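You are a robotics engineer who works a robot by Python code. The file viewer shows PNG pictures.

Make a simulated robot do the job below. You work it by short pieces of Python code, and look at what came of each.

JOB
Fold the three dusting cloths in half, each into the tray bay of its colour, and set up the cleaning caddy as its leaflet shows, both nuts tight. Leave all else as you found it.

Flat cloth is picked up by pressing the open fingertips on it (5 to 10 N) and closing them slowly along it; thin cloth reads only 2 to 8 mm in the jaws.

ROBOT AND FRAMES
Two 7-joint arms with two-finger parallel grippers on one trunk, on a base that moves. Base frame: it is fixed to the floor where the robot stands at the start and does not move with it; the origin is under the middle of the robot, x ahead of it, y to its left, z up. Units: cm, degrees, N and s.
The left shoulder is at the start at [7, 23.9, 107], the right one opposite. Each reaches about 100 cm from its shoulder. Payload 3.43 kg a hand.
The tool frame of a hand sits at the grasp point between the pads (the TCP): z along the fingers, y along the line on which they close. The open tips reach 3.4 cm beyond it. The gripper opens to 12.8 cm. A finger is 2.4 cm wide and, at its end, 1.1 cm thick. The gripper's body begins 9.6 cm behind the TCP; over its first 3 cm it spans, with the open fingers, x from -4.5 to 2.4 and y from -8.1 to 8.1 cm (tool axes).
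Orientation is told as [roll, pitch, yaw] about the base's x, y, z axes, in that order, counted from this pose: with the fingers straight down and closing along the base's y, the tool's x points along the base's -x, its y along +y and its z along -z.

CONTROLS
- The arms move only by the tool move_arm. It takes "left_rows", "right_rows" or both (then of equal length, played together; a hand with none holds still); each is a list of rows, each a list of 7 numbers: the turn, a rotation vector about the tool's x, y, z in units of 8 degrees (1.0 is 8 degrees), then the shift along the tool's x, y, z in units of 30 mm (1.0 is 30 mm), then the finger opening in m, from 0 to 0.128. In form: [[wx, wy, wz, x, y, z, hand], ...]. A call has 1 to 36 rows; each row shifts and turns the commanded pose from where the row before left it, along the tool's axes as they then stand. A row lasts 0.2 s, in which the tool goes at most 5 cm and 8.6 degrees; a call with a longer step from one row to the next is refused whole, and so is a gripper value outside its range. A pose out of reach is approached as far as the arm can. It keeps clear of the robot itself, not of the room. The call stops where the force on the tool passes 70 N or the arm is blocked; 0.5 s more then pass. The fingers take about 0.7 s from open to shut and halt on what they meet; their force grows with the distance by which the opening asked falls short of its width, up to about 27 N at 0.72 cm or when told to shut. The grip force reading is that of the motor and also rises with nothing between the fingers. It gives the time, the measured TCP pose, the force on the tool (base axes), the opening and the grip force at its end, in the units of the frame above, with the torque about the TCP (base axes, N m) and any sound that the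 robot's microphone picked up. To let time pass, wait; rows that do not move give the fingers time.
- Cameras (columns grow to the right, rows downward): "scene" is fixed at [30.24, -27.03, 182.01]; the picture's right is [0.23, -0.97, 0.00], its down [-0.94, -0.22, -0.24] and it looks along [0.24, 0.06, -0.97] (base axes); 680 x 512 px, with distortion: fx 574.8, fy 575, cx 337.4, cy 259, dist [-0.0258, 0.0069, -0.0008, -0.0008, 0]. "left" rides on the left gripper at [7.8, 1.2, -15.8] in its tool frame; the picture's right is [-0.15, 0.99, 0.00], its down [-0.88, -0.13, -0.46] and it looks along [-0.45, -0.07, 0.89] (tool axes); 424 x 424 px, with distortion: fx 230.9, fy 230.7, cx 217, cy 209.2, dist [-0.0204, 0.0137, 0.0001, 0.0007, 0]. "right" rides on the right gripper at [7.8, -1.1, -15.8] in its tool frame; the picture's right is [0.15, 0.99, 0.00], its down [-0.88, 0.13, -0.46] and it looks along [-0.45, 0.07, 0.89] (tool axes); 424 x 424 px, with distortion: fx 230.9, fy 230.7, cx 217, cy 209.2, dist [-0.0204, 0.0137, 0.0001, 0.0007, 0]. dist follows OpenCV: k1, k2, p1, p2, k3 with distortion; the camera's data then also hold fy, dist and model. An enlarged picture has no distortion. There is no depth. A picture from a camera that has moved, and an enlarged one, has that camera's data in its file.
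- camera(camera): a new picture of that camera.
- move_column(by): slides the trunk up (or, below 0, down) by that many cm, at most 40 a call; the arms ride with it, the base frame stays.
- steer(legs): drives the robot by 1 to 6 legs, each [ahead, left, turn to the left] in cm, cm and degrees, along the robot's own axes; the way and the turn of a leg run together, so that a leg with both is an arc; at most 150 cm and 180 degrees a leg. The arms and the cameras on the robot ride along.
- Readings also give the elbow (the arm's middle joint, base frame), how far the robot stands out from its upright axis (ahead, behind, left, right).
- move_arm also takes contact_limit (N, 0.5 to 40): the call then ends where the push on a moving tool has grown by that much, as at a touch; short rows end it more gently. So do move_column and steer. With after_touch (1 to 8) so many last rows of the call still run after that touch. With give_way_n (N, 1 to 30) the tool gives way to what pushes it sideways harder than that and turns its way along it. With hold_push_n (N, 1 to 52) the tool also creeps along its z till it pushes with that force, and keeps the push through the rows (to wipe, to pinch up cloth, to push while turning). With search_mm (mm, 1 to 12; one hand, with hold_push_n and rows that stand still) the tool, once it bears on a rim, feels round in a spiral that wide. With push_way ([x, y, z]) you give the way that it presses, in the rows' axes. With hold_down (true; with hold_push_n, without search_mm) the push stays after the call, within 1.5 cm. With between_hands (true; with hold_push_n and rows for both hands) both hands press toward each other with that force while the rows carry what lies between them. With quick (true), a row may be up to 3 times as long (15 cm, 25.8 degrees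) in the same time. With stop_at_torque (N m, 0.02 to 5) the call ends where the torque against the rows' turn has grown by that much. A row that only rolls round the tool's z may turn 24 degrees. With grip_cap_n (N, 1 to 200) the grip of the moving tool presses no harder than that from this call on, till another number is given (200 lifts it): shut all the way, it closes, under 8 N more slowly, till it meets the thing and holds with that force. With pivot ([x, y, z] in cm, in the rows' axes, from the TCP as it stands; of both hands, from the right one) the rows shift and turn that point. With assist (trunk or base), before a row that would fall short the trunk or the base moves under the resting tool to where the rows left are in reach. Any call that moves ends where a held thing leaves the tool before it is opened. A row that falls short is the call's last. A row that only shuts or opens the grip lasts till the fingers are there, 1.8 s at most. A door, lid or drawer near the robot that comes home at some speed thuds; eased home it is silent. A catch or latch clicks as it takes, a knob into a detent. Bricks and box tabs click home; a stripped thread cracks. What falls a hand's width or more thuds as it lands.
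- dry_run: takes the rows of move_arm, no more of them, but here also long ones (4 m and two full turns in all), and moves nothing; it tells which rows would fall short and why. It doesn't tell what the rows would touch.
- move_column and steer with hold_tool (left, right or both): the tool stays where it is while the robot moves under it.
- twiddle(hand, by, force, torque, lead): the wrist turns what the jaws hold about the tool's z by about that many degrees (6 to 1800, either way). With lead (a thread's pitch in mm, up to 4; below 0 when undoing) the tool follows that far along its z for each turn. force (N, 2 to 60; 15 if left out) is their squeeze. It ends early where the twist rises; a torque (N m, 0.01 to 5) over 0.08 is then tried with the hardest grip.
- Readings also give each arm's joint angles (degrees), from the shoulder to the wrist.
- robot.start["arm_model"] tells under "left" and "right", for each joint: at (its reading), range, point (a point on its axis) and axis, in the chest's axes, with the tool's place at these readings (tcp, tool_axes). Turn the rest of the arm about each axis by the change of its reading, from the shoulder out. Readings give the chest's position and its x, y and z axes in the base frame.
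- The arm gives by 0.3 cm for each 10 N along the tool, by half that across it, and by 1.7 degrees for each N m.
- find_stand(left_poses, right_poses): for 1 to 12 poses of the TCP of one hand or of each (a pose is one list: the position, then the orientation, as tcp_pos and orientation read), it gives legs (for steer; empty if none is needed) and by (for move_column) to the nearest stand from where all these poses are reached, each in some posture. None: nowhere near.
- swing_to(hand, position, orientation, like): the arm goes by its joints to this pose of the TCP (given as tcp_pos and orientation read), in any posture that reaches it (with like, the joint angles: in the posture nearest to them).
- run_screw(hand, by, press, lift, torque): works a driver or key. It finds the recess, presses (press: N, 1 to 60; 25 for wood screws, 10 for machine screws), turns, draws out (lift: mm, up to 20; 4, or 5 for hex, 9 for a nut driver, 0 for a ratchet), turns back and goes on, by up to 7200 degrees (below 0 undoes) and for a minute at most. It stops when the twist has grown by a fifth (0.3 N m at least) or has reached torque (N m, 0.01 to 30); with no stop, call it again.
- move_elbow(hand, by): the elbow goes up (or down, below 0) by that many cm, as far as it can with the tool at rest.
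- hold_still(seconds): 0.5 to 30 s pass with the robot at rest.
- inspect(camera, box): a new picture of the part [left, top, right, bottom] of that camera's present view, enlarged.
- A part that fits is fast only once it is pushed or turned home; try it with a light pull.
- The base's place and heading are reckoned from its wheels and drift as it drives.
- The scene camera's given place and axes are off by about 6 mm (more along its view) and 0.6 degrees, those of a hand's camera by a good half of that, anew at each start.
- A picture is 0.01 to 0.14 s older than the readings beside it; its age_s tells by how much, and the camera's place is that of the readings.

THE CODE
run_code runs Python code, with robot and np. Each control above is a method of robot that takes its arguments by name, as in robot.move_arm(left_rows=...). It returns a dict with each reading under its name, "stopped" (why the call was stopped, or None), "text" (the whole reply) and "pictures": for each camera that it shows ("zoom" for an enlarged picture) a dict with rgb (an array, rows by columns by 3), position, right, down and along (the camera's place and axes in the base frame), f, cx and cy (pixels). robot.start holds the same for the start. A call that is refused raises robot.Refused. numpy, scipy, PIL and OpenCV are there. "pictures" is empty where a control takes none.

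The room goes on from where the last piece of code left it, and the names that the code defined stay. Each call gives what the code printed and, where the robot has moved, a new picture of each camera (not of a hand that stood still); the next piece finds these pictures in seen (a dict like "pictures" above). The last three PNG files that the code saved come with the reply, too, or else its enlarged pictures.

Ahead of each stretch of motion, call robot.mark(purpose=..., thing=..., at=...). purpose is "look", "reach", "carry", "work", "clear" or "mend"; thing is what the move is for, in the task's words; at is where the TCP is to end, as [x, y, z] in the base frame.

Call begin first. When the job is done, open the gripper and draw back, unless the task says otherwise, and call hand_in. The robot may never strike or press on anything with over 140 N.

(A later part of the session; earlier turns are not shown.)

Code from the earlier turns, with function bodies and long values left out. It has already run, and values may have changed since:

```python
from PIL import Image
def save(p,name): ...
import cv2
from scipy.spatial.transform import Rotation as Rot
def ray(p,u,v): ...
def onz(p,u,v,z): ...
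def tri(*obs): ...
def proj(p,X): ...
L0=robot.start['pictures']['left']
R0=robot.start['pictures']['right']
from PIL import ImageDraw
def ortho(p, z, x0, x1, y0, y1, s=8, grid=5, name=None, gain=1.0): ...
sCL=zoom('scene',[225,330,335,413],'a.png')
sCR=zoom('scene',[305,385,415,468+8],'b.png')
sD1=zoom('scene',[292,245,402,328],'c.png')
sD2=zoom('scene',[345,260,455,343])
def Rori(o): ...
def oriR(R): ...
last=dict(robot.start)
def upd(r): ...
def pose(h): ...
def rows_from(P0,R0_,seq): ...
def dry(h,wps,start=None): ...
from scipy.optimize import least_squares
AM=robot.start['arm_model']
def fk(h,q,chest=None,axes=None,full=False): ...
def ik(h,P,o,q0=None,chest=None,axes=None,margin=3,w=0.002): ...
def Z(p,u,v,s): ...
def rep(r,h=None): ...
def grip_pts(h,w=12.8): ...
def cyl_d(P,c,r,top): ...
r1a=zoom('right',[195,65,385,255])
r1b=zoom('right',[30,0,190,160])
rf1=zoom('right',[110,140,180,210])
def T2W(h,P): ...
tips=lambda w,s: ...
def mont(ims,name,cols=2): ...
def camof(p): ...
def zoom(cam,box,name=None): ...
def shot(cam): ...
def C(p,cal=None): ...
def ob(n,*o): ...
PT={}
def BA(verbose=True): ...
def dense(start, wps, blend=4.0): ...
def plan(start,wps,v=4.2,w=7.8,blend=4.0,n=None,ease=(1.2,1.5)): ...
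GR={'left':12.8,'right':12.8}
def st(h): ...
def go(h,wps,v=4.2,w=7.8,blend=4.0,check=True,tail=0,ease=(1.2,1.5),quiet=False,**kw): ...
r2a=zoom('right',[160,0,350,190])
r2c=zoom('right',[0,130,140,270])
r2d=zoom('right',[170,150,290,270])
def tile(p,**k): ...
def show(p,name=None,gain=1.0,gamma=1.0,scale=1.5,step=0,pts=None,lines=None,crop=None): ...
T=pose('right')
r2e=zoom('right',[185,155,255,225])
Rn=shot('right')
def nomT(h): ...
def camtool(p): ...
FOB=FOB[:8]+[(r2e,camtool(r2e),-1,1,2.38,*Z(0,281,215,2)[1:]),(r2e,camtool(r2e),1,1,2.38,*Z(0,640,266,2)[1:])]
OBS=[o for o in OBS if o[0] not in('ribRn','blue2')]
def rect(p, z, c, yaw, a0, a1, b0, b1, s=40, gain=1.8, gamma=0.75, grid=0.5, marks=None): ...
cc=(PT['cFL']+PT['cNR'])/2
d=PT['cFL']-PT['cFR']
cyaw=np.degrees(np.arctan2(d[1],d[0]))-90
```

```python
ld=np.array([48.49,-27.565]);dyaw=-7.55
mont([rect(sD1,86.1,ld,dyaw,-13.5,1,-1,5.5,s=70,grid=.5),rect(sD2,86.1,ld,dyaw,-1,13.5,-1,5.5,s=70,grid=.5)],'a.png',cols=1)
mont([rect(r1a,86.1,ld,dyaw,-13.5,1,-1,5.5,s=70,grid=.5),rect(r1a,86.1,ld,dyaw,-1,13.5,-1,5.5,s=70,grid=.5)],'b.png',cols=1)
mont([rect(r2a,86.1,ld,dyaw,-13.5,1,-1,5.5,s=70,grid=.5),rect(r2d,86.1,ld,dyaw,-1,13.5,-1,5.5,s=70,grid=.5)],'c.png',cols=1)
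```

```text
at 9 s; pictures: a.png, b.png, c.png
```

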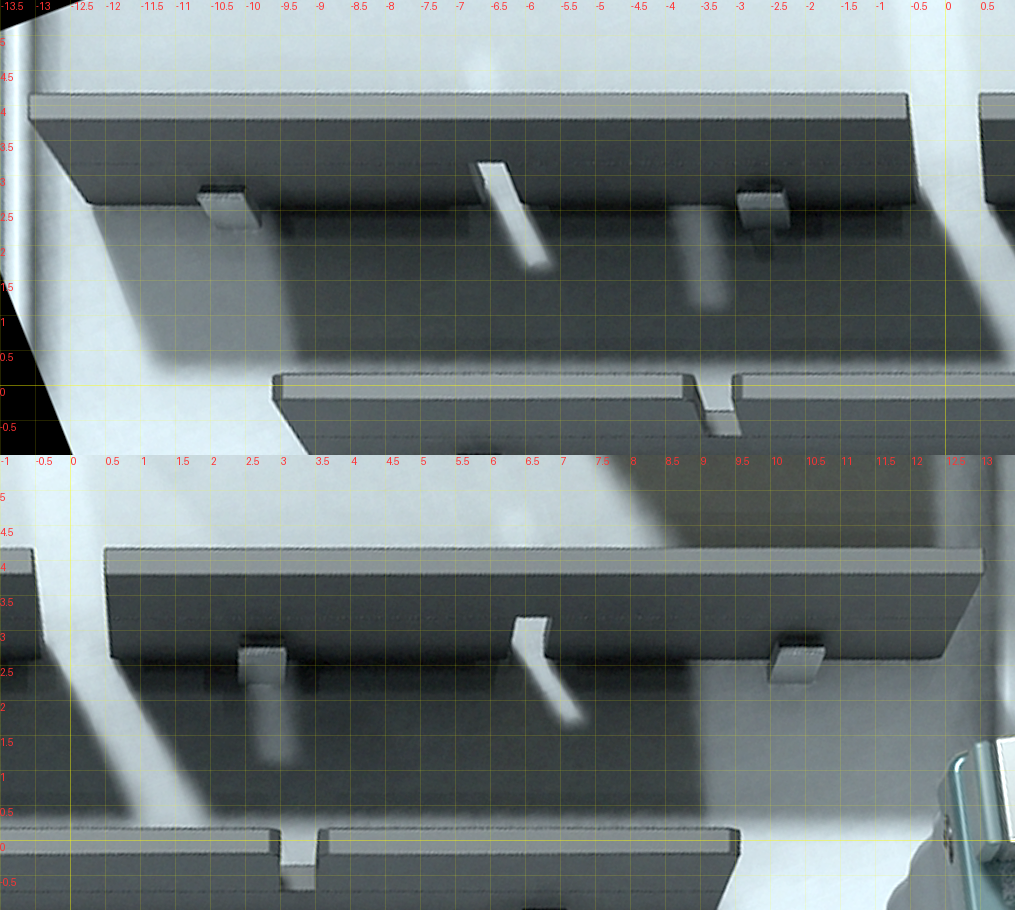

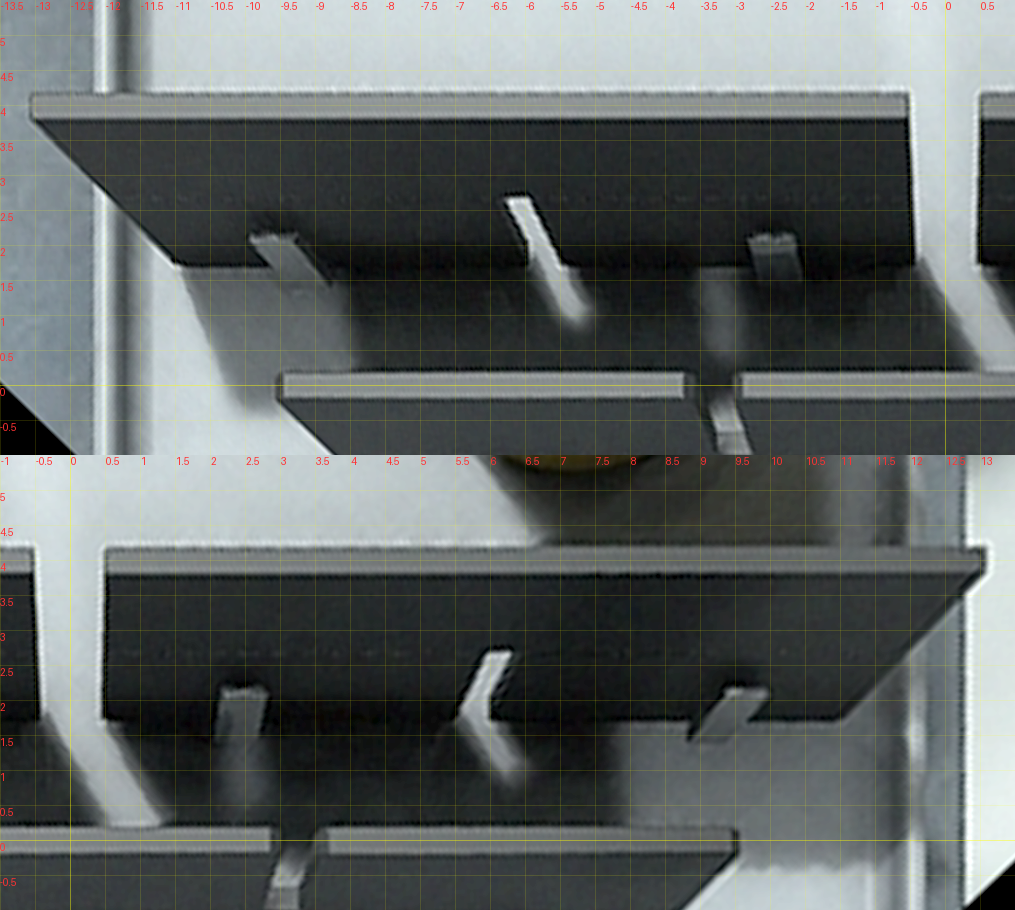

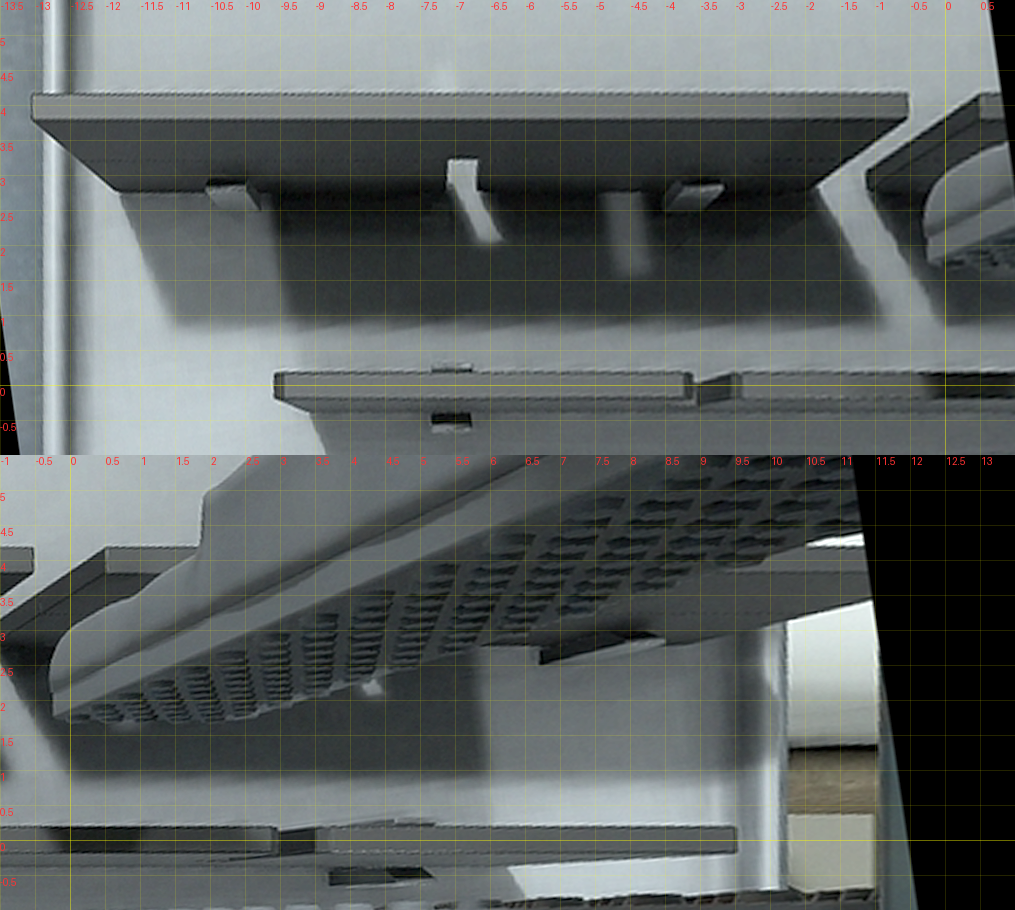

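```python
r=rep(robot.move_column(by=-21,hold_tool='both'));print(r['text'][:300])
p=shot('right');P,R=camtool(p);print(P,oriR(R))
```

```text
stopped=None t=12.3
 left pos [52.13, -3.0, 100.06] ori [0.2, 0.2, 0.1] F [0.0, -0.1, 1.3] T [0.0, -0.03, -0.03] w 12.8 gf 0.0
   q [119.7, 7.0, -72.3, 76.4, -63.6, 115.3, -99.8] elbow [43.85, 26.29, 108.35]
 right pos [48.56, -27.67, 92.05] ori [-0.4, 0.0, -97.8] F [0.9, 0.8, 1.0] T [0.02, -0.01, 0.01] w 2.38 gf 0.2
   q [120.5, 49.1, -82.4, 107.4, -59.8, 111.9, -16.5] elbow [33.15, -54.17, 101.82]
 trunk travel left (down, up): [-34.0, 60.0]
 robot x, y, heading: [-0.06, 0.05, 0.0]
 chest position: [0.44, -0.08, 86.02]
clock: 12.3
left_tcp_pos: [52.13, -3.0, 100.06]
left_orientation: [0.2, 0.2, 0.1]
left_ft_force: [0.0, -0.1, 1.3]
left_torque: [0.0, -0.03, -0.03]
left_grip_width: 12.8
left_grasp_force: 0.0
left_joint angles: [119.7, 7.0, -72.3, 76.4, -63.6, 115.3, -99.8]
left_elbow: [43.85, 26.29, 108.35]
right_tc
[ 48.68 -27.65  92.11] [ -0.42   0.03 -97.72]
at 12 s; pictures: scene
```

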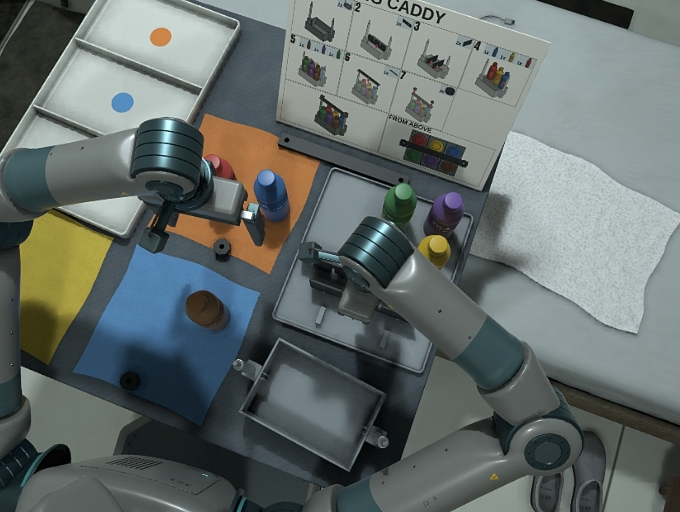

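```python
def CF(a,b,z=0):
    eb=np.array([np.cos(np.radians(cyaw)),np.sin(np.radians(cyaw))]);ea=np.array([eb[1],-eb[0]]);return np.r_[cc[:2]+a*ea+b*eb,z]
def DF(a,b,z=0):
    eb=np.array([np.cos(np.radians(dyaw)),np.sin(np.radians(dyaw))]);ea=np.array([eb[1],-eb[0]]);return np.r_[ld+a*ea+b*eb,z]
postL,postR=CF(-11.6,0),CF(11.6,0)
def armclear(pts,top=101.6):
    d=1e9
    for i,j,r in((1,2,5.2),(2,3,4.8),(3,4,5.5),(4,5,4.5)):
        P=np.linspace(pts[i],pts[j],14)
        for c in(postL,postR): d=min(d,cyl_d(P,c,0.9,top)-r)
        for a in(-6.5,0,6.5): d=min(d,cyl_d(P,CF(a,0),7,94.5)-r)
    return d
print('now',armclear(fk('right',last['right_joint angles'],full=True)[2]))
def swivel(h,P,o,chest,seeds=None):
    out=[]
    for j3 in range(-140,-40,15):
        q0=np.array([110+(-90-j3)*.6,45 if h=='right' else 10,j3,110,-60,95,0.]);rg=np.array(AM[h]['range']);Q=Rori(o);lo,hi=rg[:,0]+2,rg[:,1]-2
        def f(q):
            p,R=fk(h,q,chest);return np.r_[p-P,Rot.from_matrix(R.T@Q).as_rotvec(degrees=True)*0.3,0.02*(q[2]-j3)]
        s=least_squares(f,q0,bounds=(lo,hi),max_nfev=40)
        if np.linalg.norm(s.fun[:6])<0.15:
            pts=fk(h,s.x,chest,full=True)[2];out.append((int(s.x[0]),int(s.x[2]),int(pts[3][2]),round(armclear(pts),1)))
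    return out
ch=np.array(last['chest position'])
KP=[('long',DF(0,0,86.7),-97),('A',DF(-4.5,4,86.7),-97),('A up',DF(-4.5,4,94),-97),('place',CF(0,0,86.7),-104),('plB',CF(3.3,2.3,86.7),-14),('yel',[56,-37,94],-97),('green',[64,-30,94],-97),('greenup',[64,-30,106],-97),('cell',CF(0,-3.2,94),-104),('cellup',CF(0,-3.2,108),-104),('bar',[74,-17,84],-97)]
for n,P,y in KP: print(n,swivel('right',np.array(P,float),[0,0,y],ch))
```

```text
now 1.0292594318825588
long [(154, -140, 115, np.float64(4.8)), (145, -124, 110, np.float64(3.7)), (135, -110, 106, np.float64(2.9)), (124, -94, 102, np.float64(2.1)), (112, -80, 97, np.float64(1.3)), (107, -72, 95, np.float64(0.7)), (107, -72, 95, np.float64(0.7))]
A [(150, -139, 117, np.float64(3.3)), (141, -124, 112, np.float64(1.8)), (131, -109, 107, np.float64(0.4)), (121, -94, 102, np.float64(-0.5)), (110, -80, 98, np.float64(-1.4)), (105, -72, 96, np.float64(-1.9)), (105, -72, 96, np.float64(-1.9))]
A up [(155, -140, 119, np.float64(4.4)), (146, -124, 115, np.float64(2.7)), (137, -109, 111, np.float64(1.1)), (127, -94, 106, np.float64(-0.5)), (118, -81, 103, np.float64(-1.8)), (118, -81, 103, np.float64(-1.8)), (118, -81, 102, np.float64(-1.8))]
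place [(167, -129, 115, np.float64(6.6)), (164, -124, 114, np.float64(6.2)), (153, -109, 110, np.float64(5.1)), (140, -95, 107, np.float64(4.1)), (128, -79, 103, np.float64(3.1)), (116, -64, 100, np.float64(1.7)), (104, -50, 96, np.float64(-0.5))]
plB [(167, -131, 112, np.float64(5.2)), (163, -124, 110, np.float64(4.9)), (151, -109, 107, np.float64(4.1)), (139, -94, 104, np.float64(3.4)), (126, -79, 101, np.float64(2.9)), (114, -65, 97, np.float64(2.4)), (105, -52, 94, np.float64(2.1))]
yel [(151, -139, 114, np.float64(4.2)), (144, -124, 110, np.float64(3.5)), (135, -109, 106, np.float64(2.7)), (126, -95, 103, np.float64(2.0)), (125, -94, 103, np.float64(2.0)), (125, -94, 103, np.float64(2.0)), (125, -94, 103, np.float64(2.0))]
green [(143, -139, 115, np.float64(-0.0)), (136, -125, 112, np.float64(-1.3)), (129, -110, 108, np.float64(-1.5)), (121, -95, 104, np.float64(-2.8)), (118, -89, 103, np.float64(-3.2)), (118, -89, 103, np.float64(-3.2)), (118, -89, 103, np.float64(-3.2))]
greenup [(144, -139, 117, np.float64(1.2)), (140, -124, 115, np.float64(-0.8)), (137, -117, 114, np.float64(-1.8)), (137, -116, 114, np.float64(-1.9))]
cell [(167, -115, 115, np.float64(7.6)), (167, -115, 115, np.float64(7.6)), (164, -109, 114, np.float64(7.1)), (152, -95, 111, np.float64(5.7)), (140, -79, 108, np.float64(4.0)), (128, -64, 105, np.float64(1.9)), (116, -50, 102, np.float64(-0.6))]
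cellup [(167, -105, 118, np.float64(7.3)), (167, -105, 118, np.float64(7.3)), (167, -105, 118, np.float64(7.3)), (160, -94, 116, np.float64(6.2)), (155, -88, 115, np.float64(5.5)), (154, -87, 115, np.float64(5.4)), (154, -87, 115, np.float64(5.4))]
bar [(126, -139, 109, np.float64(-3.1)), (121, -124, 106, np.float64(-4.5)), (116, -109, 103, np.float64(-4.8)), (109, -95, 99, np.float64(-4.8)), (103, -80, 96, np.float64(-4.8)), (100, -72, 94, np.float64(-4.8)), (100, -71, 94, np.float64(-4.8))]
at 12 s; pictures: none, as the robot has not moved
```

```python
ch2=np.array([0.45-14,0,112.])
KP2=KP+[('brown',[40,-2,94],-97),('blue',[62,-7,94],-97),('purple',[64.5,-38,94],-97),('purple up',[62,-36,104],-97),('brcell',CF(6.5,-3.2,93),-104),('plA',CF(-3.3,2.3,86.7),-14)]
for n,P,y in KP2: print(n,[(a,b,c,float(d)) for a,b,c,d in swivel('right',np.array(P,float),[0,0,y],ch2)][1::2])
for n,P,y in [('red',[62,3,94],76),('redcell',CF(-6.5,3.2,93),76),('nut',[25.5,9,84],0),('post',CF(-11.6,0,106),0)]: print(n,[(a,b,c,float(d)) for a,b,c,d in swivel('left',np.array(P,float),[0,0,y],ch2)][1::2])
```

```text
long [(110, -124, 122, 14.3), (91, -95, 112, 10.6), (71, -65, 102, 6.5)]
A [(108, -124, 122, 15.1), (91, -95, 112, 9.3), (73, -65, 102, 3.6)]
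A up [(115, -124, 126, 18.2), (98, -95, 117, 12.1), (80, -65, 107, 5.0)]
place [(114, -125, 123, 7.7), (91, -95, 112, 4.8), (67, -65, 101, 0.8)]
plB [(114, -124, 121, 6.4), (91, -94, 112, 4.7), (67, -65, 103, 2.1)]
yel [(113, -124, 124, 18.2), (97, -95, 116, 14.2), (81, -65, 108, 9.5)]
green [(107, -124, 122, 14.1), (96, -95, 116, 9.4), (84, -65, 109, 4.0)]
greenup [(115, -125, 127, 17.8), (105, -95, 122, 14.0), (95, -65, 117, 9.8)]
cell [(127, -125, 129, 14.5), (103, -95, 118, 12.0), (79, -65, 107, 7.3)]
cellup [(147, -124, 137, 27.4), (124, -95, 128, 23.6), (100, -65, 118, 17.1)]
bar []
brown [(123, -124, 133, 15.3), (100, -94, 119, 11.5), (78, -65, 104, 0.1)]
blue [(108, -124, 123, 16.5), (96, -95, 116, 10.7), (84, -65, 109, 6.2)]
purple [(106, -125, 121, 13.4), (96, -95, 115, 9.7), (85, -65, 110, 5.4)]
purple up [(115, -125, 127, 18.0), (104, -95, 121, 14.0), (93, -65, 115, 9.2)]
brcell [(126, -125, 124, 11.4), (102, -95, 116, 10.7), (77, -65, 108, 9.0)]
plA [(114, -124, 124, 7.1), (91, -95, 112, 5.5), (67, -65, 101, 0.3)]
red [(107, -125, 123, 30.2), (96, -94, 116, 29.9), (85, -65, 109, 28.1)]
redcell [(126, -124, 134, 11.4), (100, -95, 119, 11.0), (77, -68, 104, 7.0)]
nut [(113, -124, 126, 17.8), (86, -94, 109, 17.8), (63, -68, 95, 17.9)]
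post [(143, -124, 144, 23.5), (118, -94, 132, 23.5), (93, -66, 116, 20.9)]
at 12 s; pictures: none, as the robot has not moved
```

```python
robot.mark(purpose='mend',thing='long divider',at=[48.5,-27.6,92])
r=rep(robot.move_column(by=26,hold_tool='both'))
if r['stopped'] is None:
    r=rep(robot.steer(legs=[[-14,0,0]],hold_tool='both'))
print(r['text'][-400:])
r3a=zoom('right',[160,0,350,190]);r3b=zoom('right',[0,0,140,140]);r3c=zoom('right',[0,130,140,270]);r3d=zoom('right',[170,150,290,270])
P,R=camtool(r3a);print(P,oriR(R))
mont([rect(r3a,86.1,ld,dyaw,-13.5,1,-1,5.5,s=70,grid=.5),rect(r3d,86.1,ld,dyaw,-1,13.5,-1,5.5,s=70,grid=.5)],'c.png',cols=1)
```

```text
stopped=None t=16.6
 left pos [52.17, -2.97, 99.94] ori [0.2, 0.1, 0.1] F [-0.5, -0.8, -1.2] T [-0.02, -0.01, 0.0] w 12.8 gf 0.1
   q [99.5, 13.2, -83.4, 102.6, -79.1, 96.5, -89.4] elbow [48.88, 30.3, 119.51]
 right pos [48.62, -27.52, 92.03] ori [-0.4, 0.0, -97.8] F [0.4, -0.3, -0.1] T [-0.05, 0.03, -0.01] w 2.38 gf 0.0
   q [97.7, 56.3, -93.1, 125.6, -84.4, 90.3, -13.0] elbow [33.27, -58.0, 115.55]
 trunk travel left (down, up): [-60.0, 34.0]
 robot x, y, heading: [-0.06, 0.05, 0.0]
 chest position: [0.36, -0.09, 112.1]
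stopped=None t=20.3
 left pos [52.15, -2.98, 100.06] ori [0.2, 0.1, 0.1] F [-0.1, 1.2, 0.8] T [-0.01, 0.04, -0.05] w 12.8 gf 0.1
   q [98.7, 7.5, -84.8, 73.1, -83.6, 98.5, -113.6] elbow [35.45, 26.96, 118.43]
 right pos [48.69, -27.51, 91.9] ori [-0.4, 0.0, -97.8] F [0.7, -0.9, 0.0] T [0.01, 0.03, -0.01] w 2.38 gf 0.0
   q [96.3, 45.5, -93.1, 98.2, -85.3, 90.8, -29.6] elbow [25.39, -52.37, 115.12]
 trunk travel left (down, up): [-59.8, 34.2]
 robot x, y, heading: [-13.85, 0.13, 0.2]
 chest position: [-13.39, 0.03, 111.64]
0.01]
right_grip_width: 2.38
right_grasp_force: 0.0
right_joint angles: [96.3, 45.5, -93.1, 98.2, -85.3, 90.8, -29.6]
right_elbow: [25.39, -52.37, 115.12]
trunk travel left (down, up): [-59.8, 34.2]
robot x, y, heading: [-13.85, 0.13, 0.2]
stands out: [71.3, 29.9, 33.5, 59.8]
chest position: [-13.39, 0.03, 111.64]
chest axes: [[1.0, 0.0003, -0.0046], [-0.0003, 1.0, 0.0013], [0.0046, -0.0013, 1.0]]
[ 48.66 -27.59  91.94] [ -0.46   0.11 -97.83]
at 20 s; pictures: scene, c.png
```

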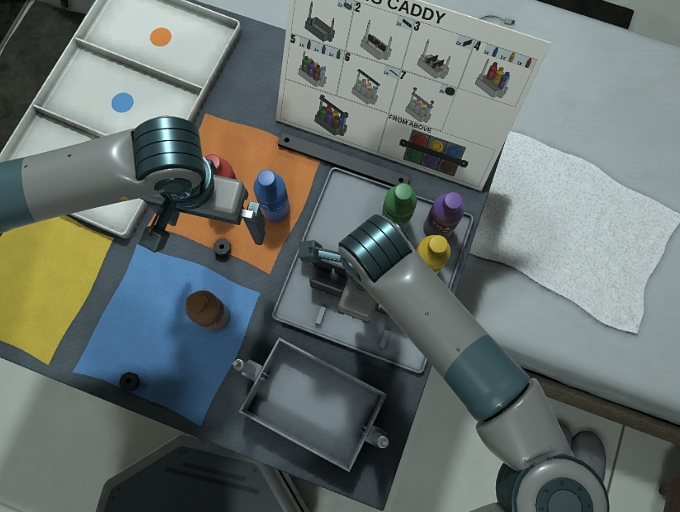

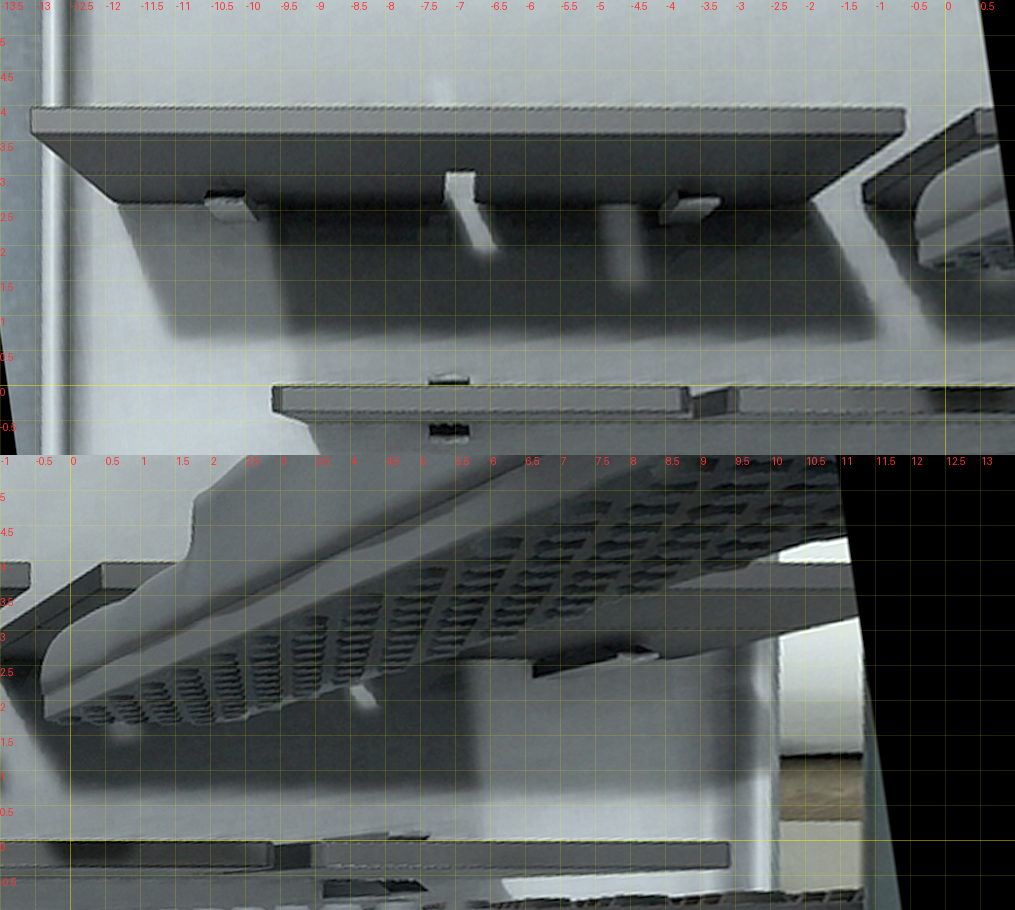

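```python
OFF=np.array([-0.206,0.078,0.0])
_C0=C
def C(p,cal=None):
    if p.get('fixed'):return p
    q=_C0(p,cal)
    if 'off' in p: q['position']=q['position']-p['off']
    return q
for p in(r3a,r3b,r3c,r3d):p['off']=OFF.copy()
def zoom(cam,box,name=None):
    r=robot.inspect(camera=cam,box=[int(round(b)) for b in box]); p=r['pictures']['zoom'];p['cam']=cam
    if cam!='scene':p['off']=OFF.copy()
    if name: save(p,name)
    return p
def shot(cam):
    p=robot.camera(camera=cam)['pictures'][cam];p['cam']=cam
    if cam!='scene':p['off']=OFF.copy()
    return p
EST={}
def sync(h,p=None):
    # tool pose (world frame): from the camera's place, blended with the TCP reading
    p=p or shot(h);P,R=camtool(p);P2,R2=np.array(last[h+'_tcp_pos'],float),Rori(last[h+'_orientation'])
    Rm=Rot.from_matrix([R,R2]).mean().as_matrix();EST[h]=(0.65*P+0.35*P2-OFF,Rm);return EST[h]
def pose(h): return EST[h]
sync('left');sync('right')
def zoomat(cam,X,size):
    p=shot(cam);u,v=proj(C(p),X);W,H=(680,512) if cam=='scene' else (424,424);hw=size/2;hh=hw*H/W
    u=np.clip(u,hw,W-hw);v=np.clip(v,hh,H-hh);return zoom(cam,[u-hw,v-hh,u+hw,v+hh])
def go(h,wps,v=4.2,w=7.8,blend=4.0,check=True,tail=0,ease=(1.2,1.5),quiet=False,**kw):
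    seq=plan(st(h),wps,v,w,blend,ease=ease);seq+= [seq[-1]]*tail
    return play({h:seq},check,quiet,**kw)
def play(seqs,check=True,quiet=False,**kw):
    rows={h+'_rows':rows_from(*pose(h),s) for h,s in seqs.items()}
    for v in rows.values(): assert len(v)<=36,len(v)
    if check:
        d=robot.dry_run(**rows)
        if 'every row' not in d['text']: print('DRY:',d['text']);raise RuntimeError('dry run')
    r=robot.move_arm(**rows,**kw);upd(r)
    extra={k:v for k,v in r.items() if k not in('stopped','text','clock','pictures','chest axes','stands out','trunk travel left (down, up)','robot x, y, heading','chest position') and not k.startswith(('left','right'))}
    for h,s in seqs.items():
        GR[h]=s[-1][2];P,R=sync(h)
        if not quiet: print('%s rows %d t=%s stop=%s pos %s ori %s err %s\n   F %s T %s w %s gf %s elbow %s q %s clr %.1f'%(h,len(s),r['clock'],r['stopped'],P,oriR(R),P-s[-1][0],r[h+'_ft_force'],r[h+'_torque'],r[h+'_grip_width'],r[h+'_grasp_force'],r[h+'_elbow'],r[h+'_joint angles'],armclear(fk(h,r[h+'_joint angles'],full=True)[2])))
    if extra:print('  ',extra)
    return r
def grip(h,w,n=1,**kw):
    P,R=pose(h);return play({h:[(P,R,w)]*n},check=False,**kw)
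robot.mark(purpose='reach',thing='long divider',at=list(DF(1.0,0,86.7)))
r=go('right',[(DF(1.0,0,86.7),[0,0,-90+dyaw],1.8)],v=2.5)
p=zoomat('right',DF(-3,0,86),190);show(p,'a.png',gain=2,gamma=.7,scale=2,pts=[DF(-9.6,.18,86.1),DF(-9.6,-.18,86.1),*T2W('right',[[1.17,s*.96,3.4] for s in(-1,1)])])
```

```text
right rows 4 t=21.7 stop=None pos [ 48.31 -28.54  86.77] ori [  0.08  -0.11 -97.34] err [-0.05  0.02  0.07]
   F [0.2, 0.2, -0.3] T [-0.01, 0.02, 0.04] w 1.85 gf 0.0 elbow [24.98, -52.83, 112.53] q [91.8, 47.0, -94.5, 99.8, -89.7, 86.7, -29.9] clr 10.7
at 22 s; pictures: scene, right, a.png
```

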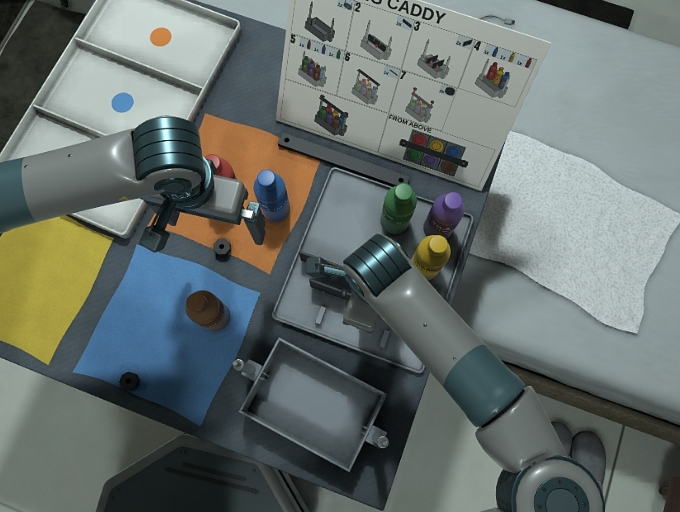

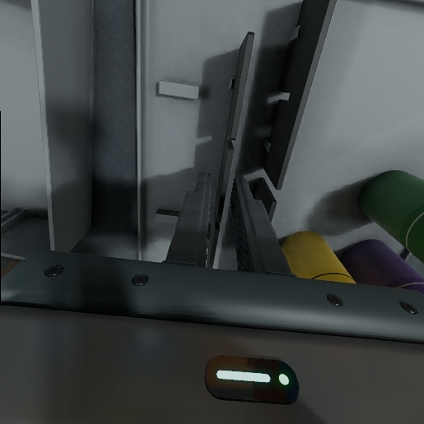

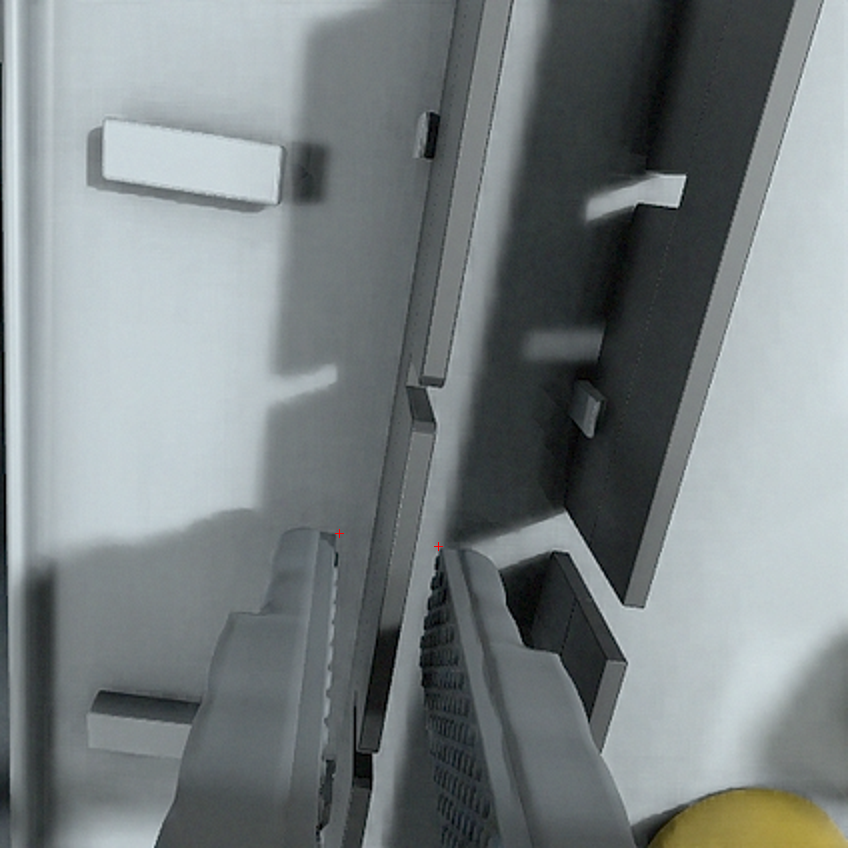

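```python
r=grip('right',0.0)
Tg=pose('right')
g1=zoom('right',[170,10,320,160])
def boxlines(F,a0,a1,b0,b1,z0,z1):
    c=lambda a,b,z:F(a,b,z)
    L=[[c(a0,b0,z),c(a1,b0,z),c(a1,b1,z),c(a0,b1,z),c(a0,b0,z)] for z in(z0,z1)]
    return L+[[c(a,b,z0),c(a,b,z1)] for a in(a0,a1) for b in(b0,b1)]
show(g1,'a.png',gain=2,gamma=.7,scale=2,lines=boxlines(DF,-9.61,9.55,-.18,.18,80.4,86.1))
```

```text
right rows 1 t=22.2 stop=None pos [ 48.31 -28.54  86.77] ori [  0.01  -0.01 -97.37] err [-0.   -0.01  0.01]
   F [0.3, 0.1, 0.6] T [0.0, -0.09, -0.03] w 0.31 gf 26.9 elbow [24.98, -52.83, 112.53] q [91.7, 47.0, -94.4, 99.8, -89.6, 86.7, -29.9] clr 10.7
at 22 s; pictures: scene, right, a.png
```

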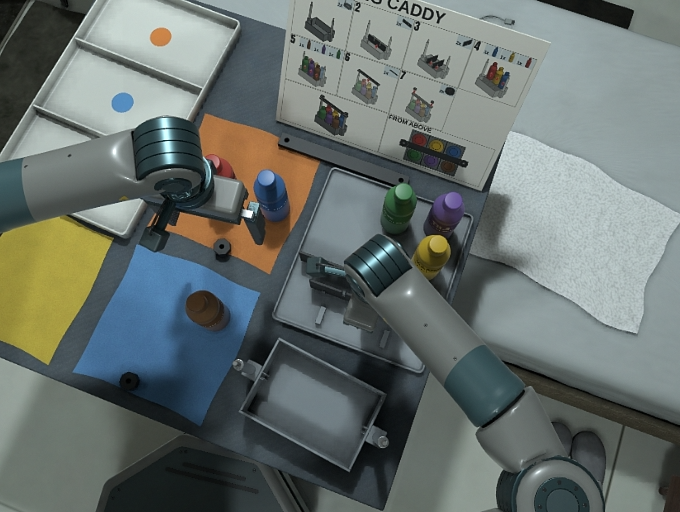

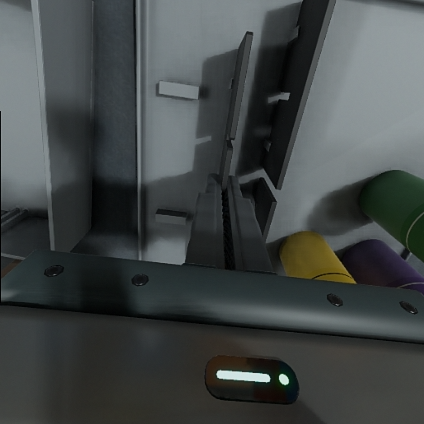

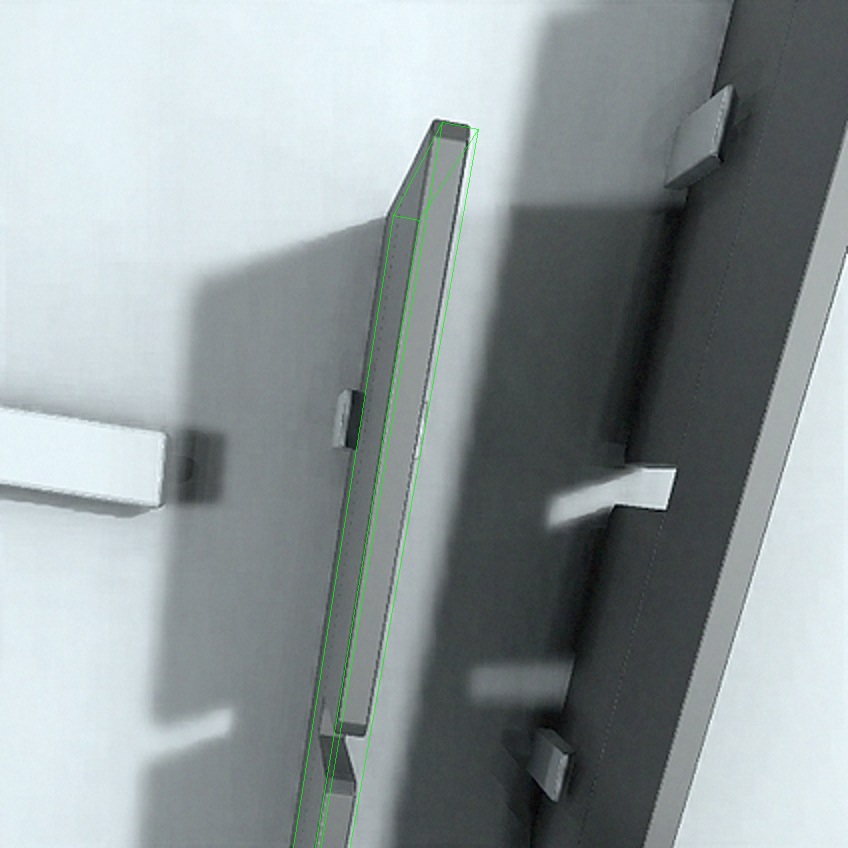

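```python
def go2(lw,rw,v=4.2,w=7.8,blend=4.0,ease=(1.2,1.5),tail=0,check=True,quiet=False,**kw):
    a=plan(st('left'),lw,v,w,blend,ease=ease);b=plan(st('right'),rw,v,w,blend,ease=ease);n=max(len(a),len(b))
    a=plan(st('left'),lw,v,w,blend,n=n,ease=ease);b=plan(st('right'),rw,v,w,blend,n=n,ease=ease)
    return play({'left':a+[a[-1]]*tail,'right':b+[b[-1]]*tail},check,quiet,**kw)
P,R=Tg
a_g=(P-DF(0,0,P[2]))@(DF(1,0)-DF(0,0))+0.03;print('grip offset along',a_g)
robot.mark(purpose='carry',thing='long divider',at=list(CF(a_g,0,86.8)))
yw=-90+cyaw
r=go2([([46,26,103],[0,0,0],12.8)],[(P+[0,0,9],[0,0,-97.4],0,4),(CF(a_g,6,95.5),[0,0,yw],0,3),(CF(a_g,-0.02,93.6),[0,0,yw],0)],v=3.5)
h1=zoom('right',[170,10,320,160])
def inhand(L,T0,T1):
    return [ (np.array(l)-T0[0])@T0[1]@T1[1].T+T1[0] for l in L]
cad=boxlines(CF,-9.7,9.7,-6.42,6.38,86.4,86.4)[:1]+[[CF(s*9.7,b,86.4),CF(s*9.0,b,86.4)] for s in(-1,1) for b in(.48,-.52)]
show(h1,'a.png',gain=2,gamma=.7,scale=2,lines=cad)
```

```text
grip offset along 1.0246294798712292
left rows 10 t=25.3 stop=None pos [ 46.03  26.05 102.81] ori [-0.07  0.04 -0.02] err [ 0.03  0.05 -0.19]
   F [-0.8, 0.2, 0.3] T [-0.01, 0.0, 0.0] w 12.8 gf 0.0 elbow [24.59, 51.81, 119.29] q [103.2, 45.2, -86.1, 100.5, -78.3, 101.1, -123.3] clr 42.6
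right rows 10 t=25.3 stop=None pos [ 29.57 -24.29  93.75] ori [  -0.26   -0.05 -104.31] err [-0.02  0.16  0.15]
   F [0.2, -0.3, -1.5] T [0.03, -0.03, -0.01] w 0.31 gf 27.5 elbow [20.45, -57.14, 116.69] q [100.7, 54.4, -91.9, 134.8, -80.8, 90.4, 4.8] clr 11.5
at 25 s; pictures: scene, right, left, a.png
```

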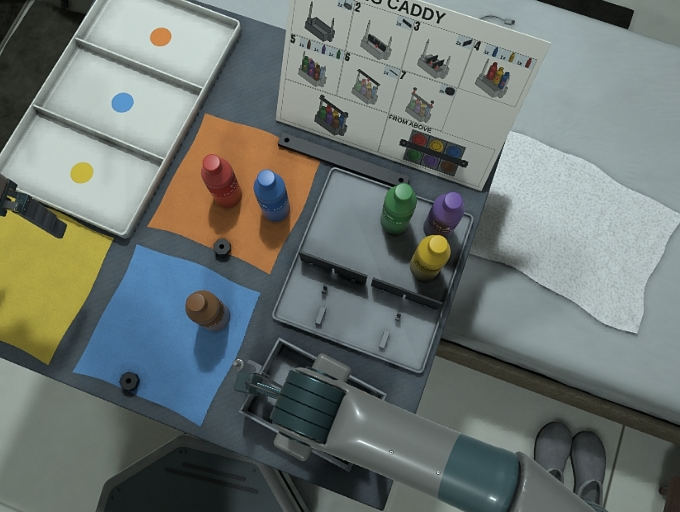

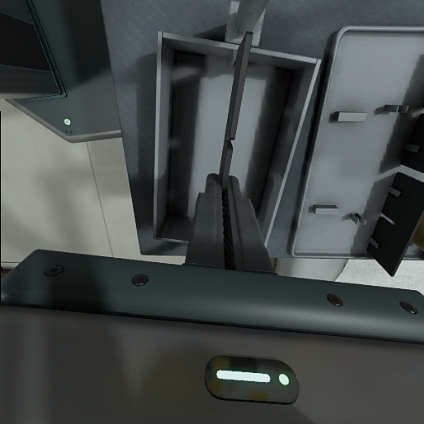

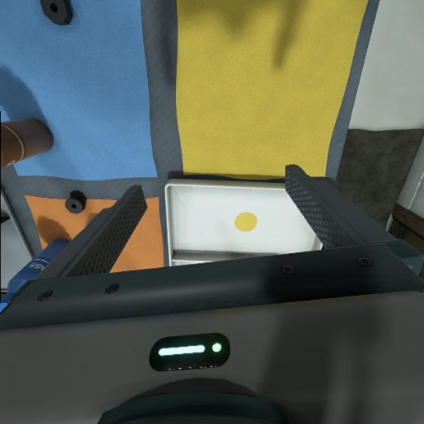

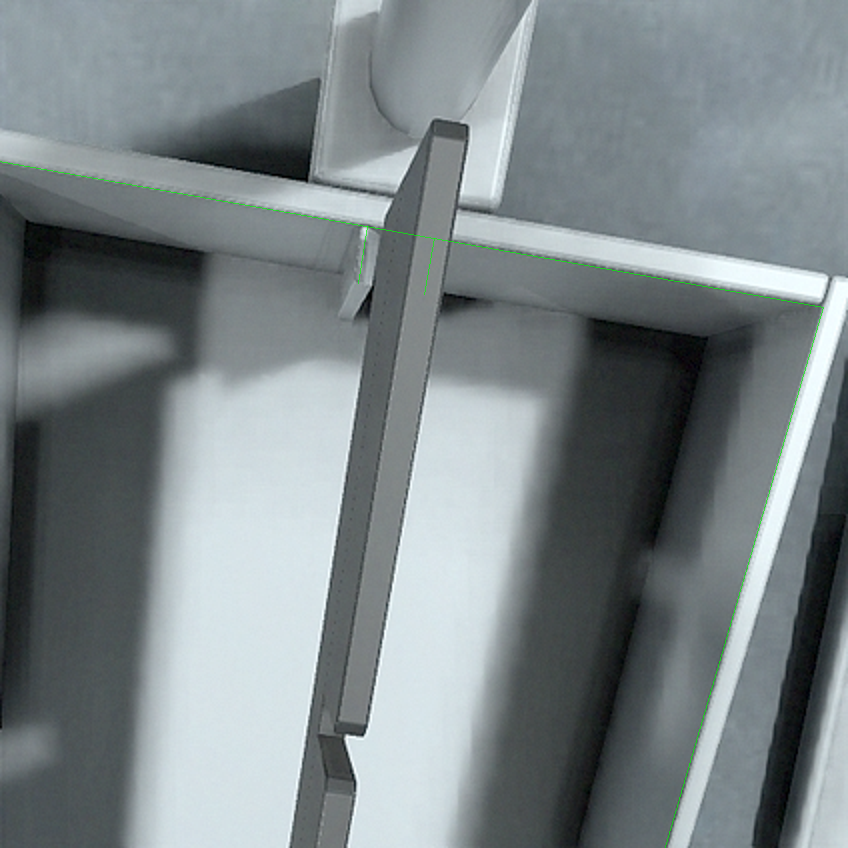

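```python
def carry(X,p0,p1):
    a,b=C(p0),C(p1);A=np.c_[a['right'],a['down'],a['along']];B=np.c_[b['right'],b['down'],b['along']]
    return (np.array(X)-a['position'])@A@B.T+b['position']
def inCF(X):
    X=np.atleast_2d(X);o=CF(0,0);return np.squeeze(np.c_[(X-o)@(CF(1,0)-o),(X-o)@(CF(0,1)-o),X[:,2]])
def inDF(X):
    X=np.atleast_2d(X);o=DF(0,0);return np.squeeze(np.c_[(X-o)@(DF(1,0)-o),(X-o)@(DF(0,1)-o),X[:,2]])
print('bottom corner at grasp',inDF(onz(C(g1),*Z(0,387,216,2)[1:],80.4)))
pts=[DF(-9.61,-.08,80.4),DF(9.55,-.03,80.4),DF(-9.61,-.08,86.1),DF(9.55,-.03,86.1)]
print(inCF(carry(pts,g1,h1)))
h2=zoom('right',[140,150,310,290])
show(h2,'a.png',gain=2,gamma=.7,scale=2,lines=cad)
sN=zoom('scene',[225,330,395,470]);show(sN,'b.png',gain=1.6,gamma=.7,scale=1.3,lines=cad)
sRB=zoom('scene',[180,135,310,235]);sGP=zoom('scene',[360,170,490,290]);sBr=zoom('scene',[105,275,255,400]);sBar=zoom('scene',[268,110,418,200])
```

```text
bottom corner at grasp [-9.59 -0.26 80.4 ]
[[-9.75 -0.11 87.34]
 [ 9.41 -0.07 87.33]
 [-9.75 -0.09 93.04]
 [ 9.41 -0.04 93.03]]
at 25 s; pictures: a.png, b.png
```

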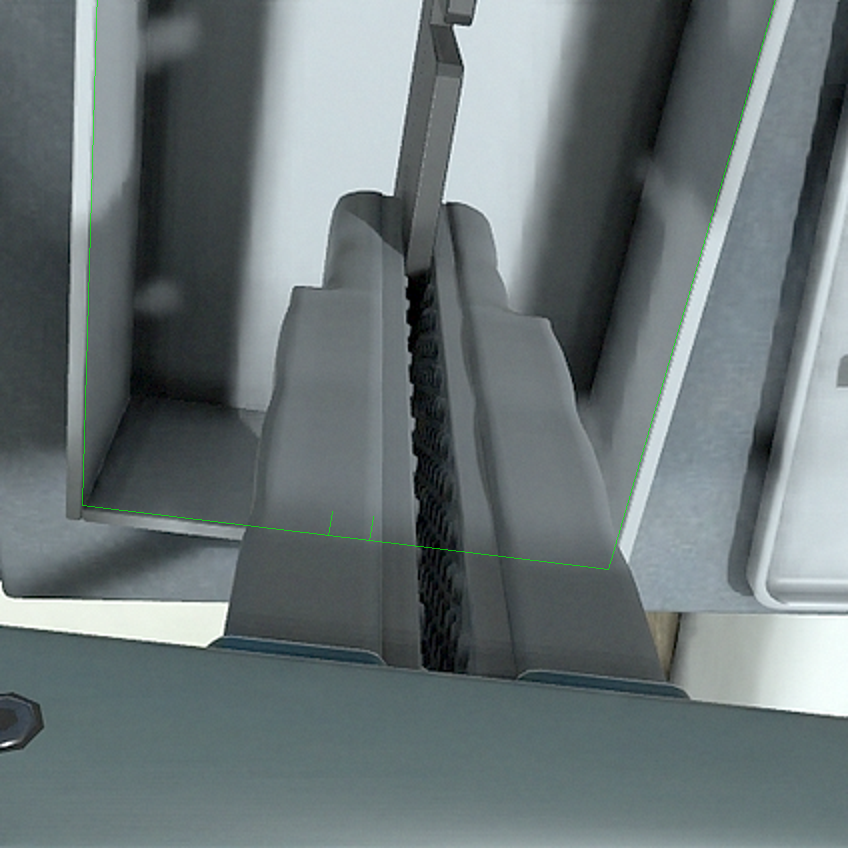

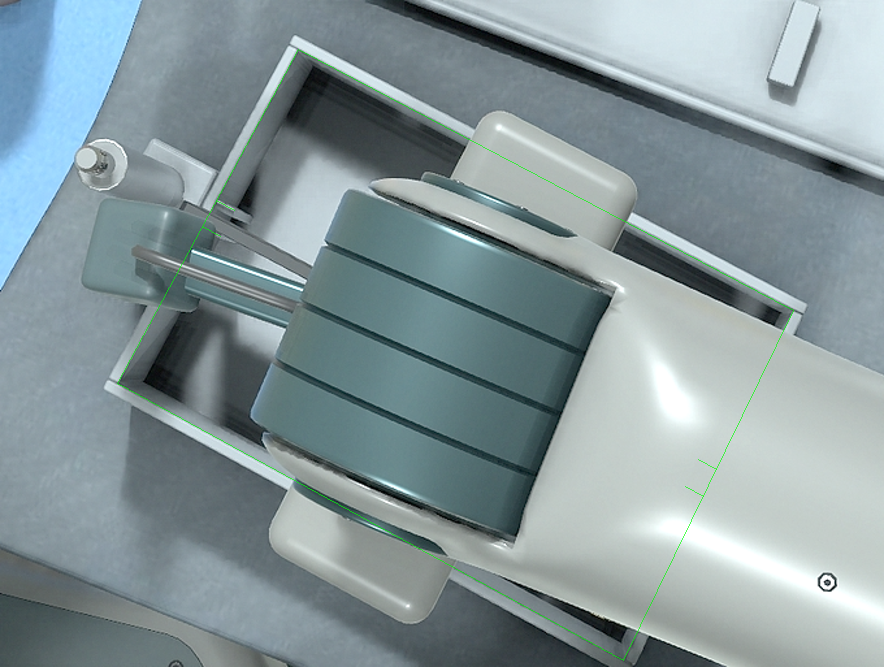

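```python
P,R=pose('right');d=(CF(0.17,0.07)-CF(0,0))
Rt=Rot.from_euler('z',-0.1,degrees=True).as_matrix()@R
seq=[(P+d*k+[0,0,-z],Rt,0) for k,z in[(.6,.1),(1,.3),(1,.6),(1,.9),(1,1.2),(1,1.6),(1,2.0),(1,2.5),(1,3),(1,3.5),(1,4),(1,4.5),(1,5),(1,5.5),(1,6),(1,6.4),(1,6.7),(1,6.9),(1,7.1),(1,7.25)]]
r=play({'right':seq},contact_limit=6)
h3=zoom('right',[130,10,350,230]);print(inCF(carry(pts,g1,h3)))
show(h3,'a.png',gain=2,gamma=.7,scale=2,lines=cad)
```

```text
right rows 20 t=29.6 stop=stopped in row 19 (right hand): the force on the tool changed by as much as was asked; the commanded pose now lies on the row's line, as far along as the tool got pos [ 29.64 -24.46  87.05] ori [  -0.24   -0.1  -104.37] err [0.04 0.01 0.54]
   F [-0.8, -0.2, 1.0] T [0.0, 0.0, -0.03] w 0.31 gf 27.1 elbow [20.41, -56.96, 112.57] q [92.7, 54.8, -95.1, 135.4, -90.9, 86.9, 5.1] clr 5.4
   {'stopped in row 19 (right hand)': "the force on the tool changed by as much as was asked; the commanded pose now lies on the row's line, as far along as the tool got"}
[[-9.57 -0.01 80.66]
 [ 9.59 -0.01 80.69]
 [-9.58  0.01 86.36]
 [ 9.58  0.02 86.39]]
at 30 s; pictures: scene, right, a.png
```

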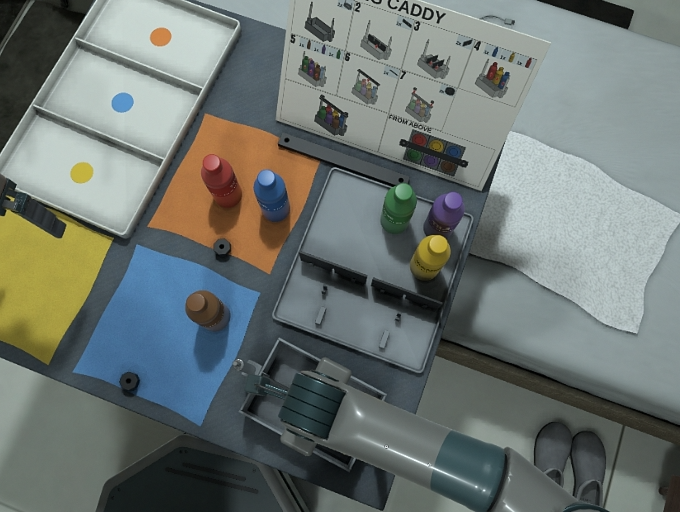

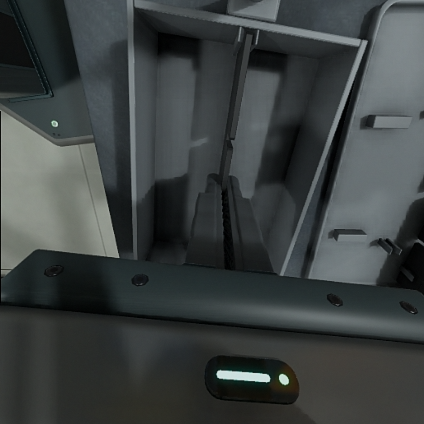

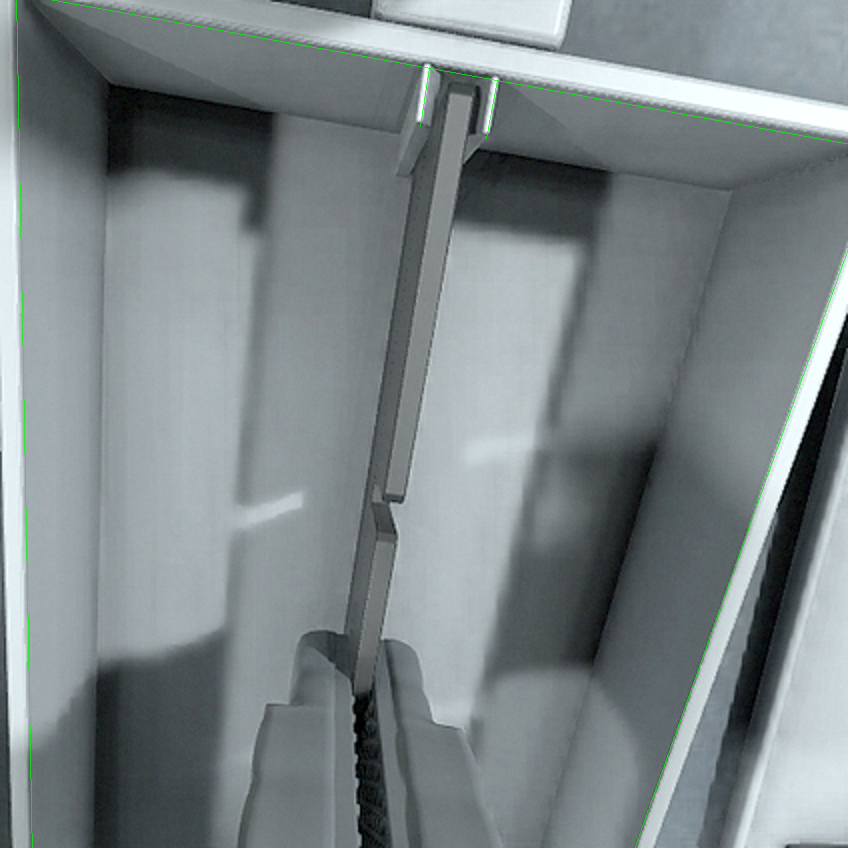

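```python
o,d_=ray(C(Rn:=shot('right')),38,249);P,R=pose('right');ot=R.T@(o-P);dt=R.T@d_;print('body corner',ot+dt*(-9.6-ot[2])/dt[2])
robot.mark(purpose='clear',thing='long divider',at=list(P+[0,0,5]))
r=grip('right',2.0,quiet=True)
robot.mark(purpose='reach',thing='first cross divider',at=list(DF(-3.8,4,86.7)))
P,R=pose('right');yd=[0,0,-90+dyaw]
r=go('right',[(P+[0,0,6.5],R,2.2,3),(DF(-3.8,4,94),yd,2.6,4),(DF(-3.8,4.0,86.7),yd,2.2)],v=3.8,ease=(1.2,2.5))
g2=zoom('right',[150,30,330,210])
show(g2,'a.png',gain=2,gamma=.7,scale=2,lines=boxlines(DF,-13.08,-.53,3.82,4.18,80.4,86.1))
sN=zoom('scene',[225,330,395,470]);rect(sN,86.4,cc,cyaw,-13,13,-7.5,7.5,s=40,grid=1).save('b.png')
```

```text
body corner [ 2.32 -6.33 -9.6 ]
right rows 11 t=33.7 stop=None pos [ 52.99 -24.43  86.91] ori [  0.22  -0.07 -97.76] err [ 0.03 -0.11  0.21]
   F [0.3, 0.2, -0.4] T [0.0, 0.01, 0.01] w 2.2 gf 0.1 elbow [28.51, -48.14, 112.24] q [91.1, 39.0, -93.3, 90.0, -89.6, 87.1, -31.3] clr 9.6
at 34 s; pictures: scene, right, a.png, b.png
```

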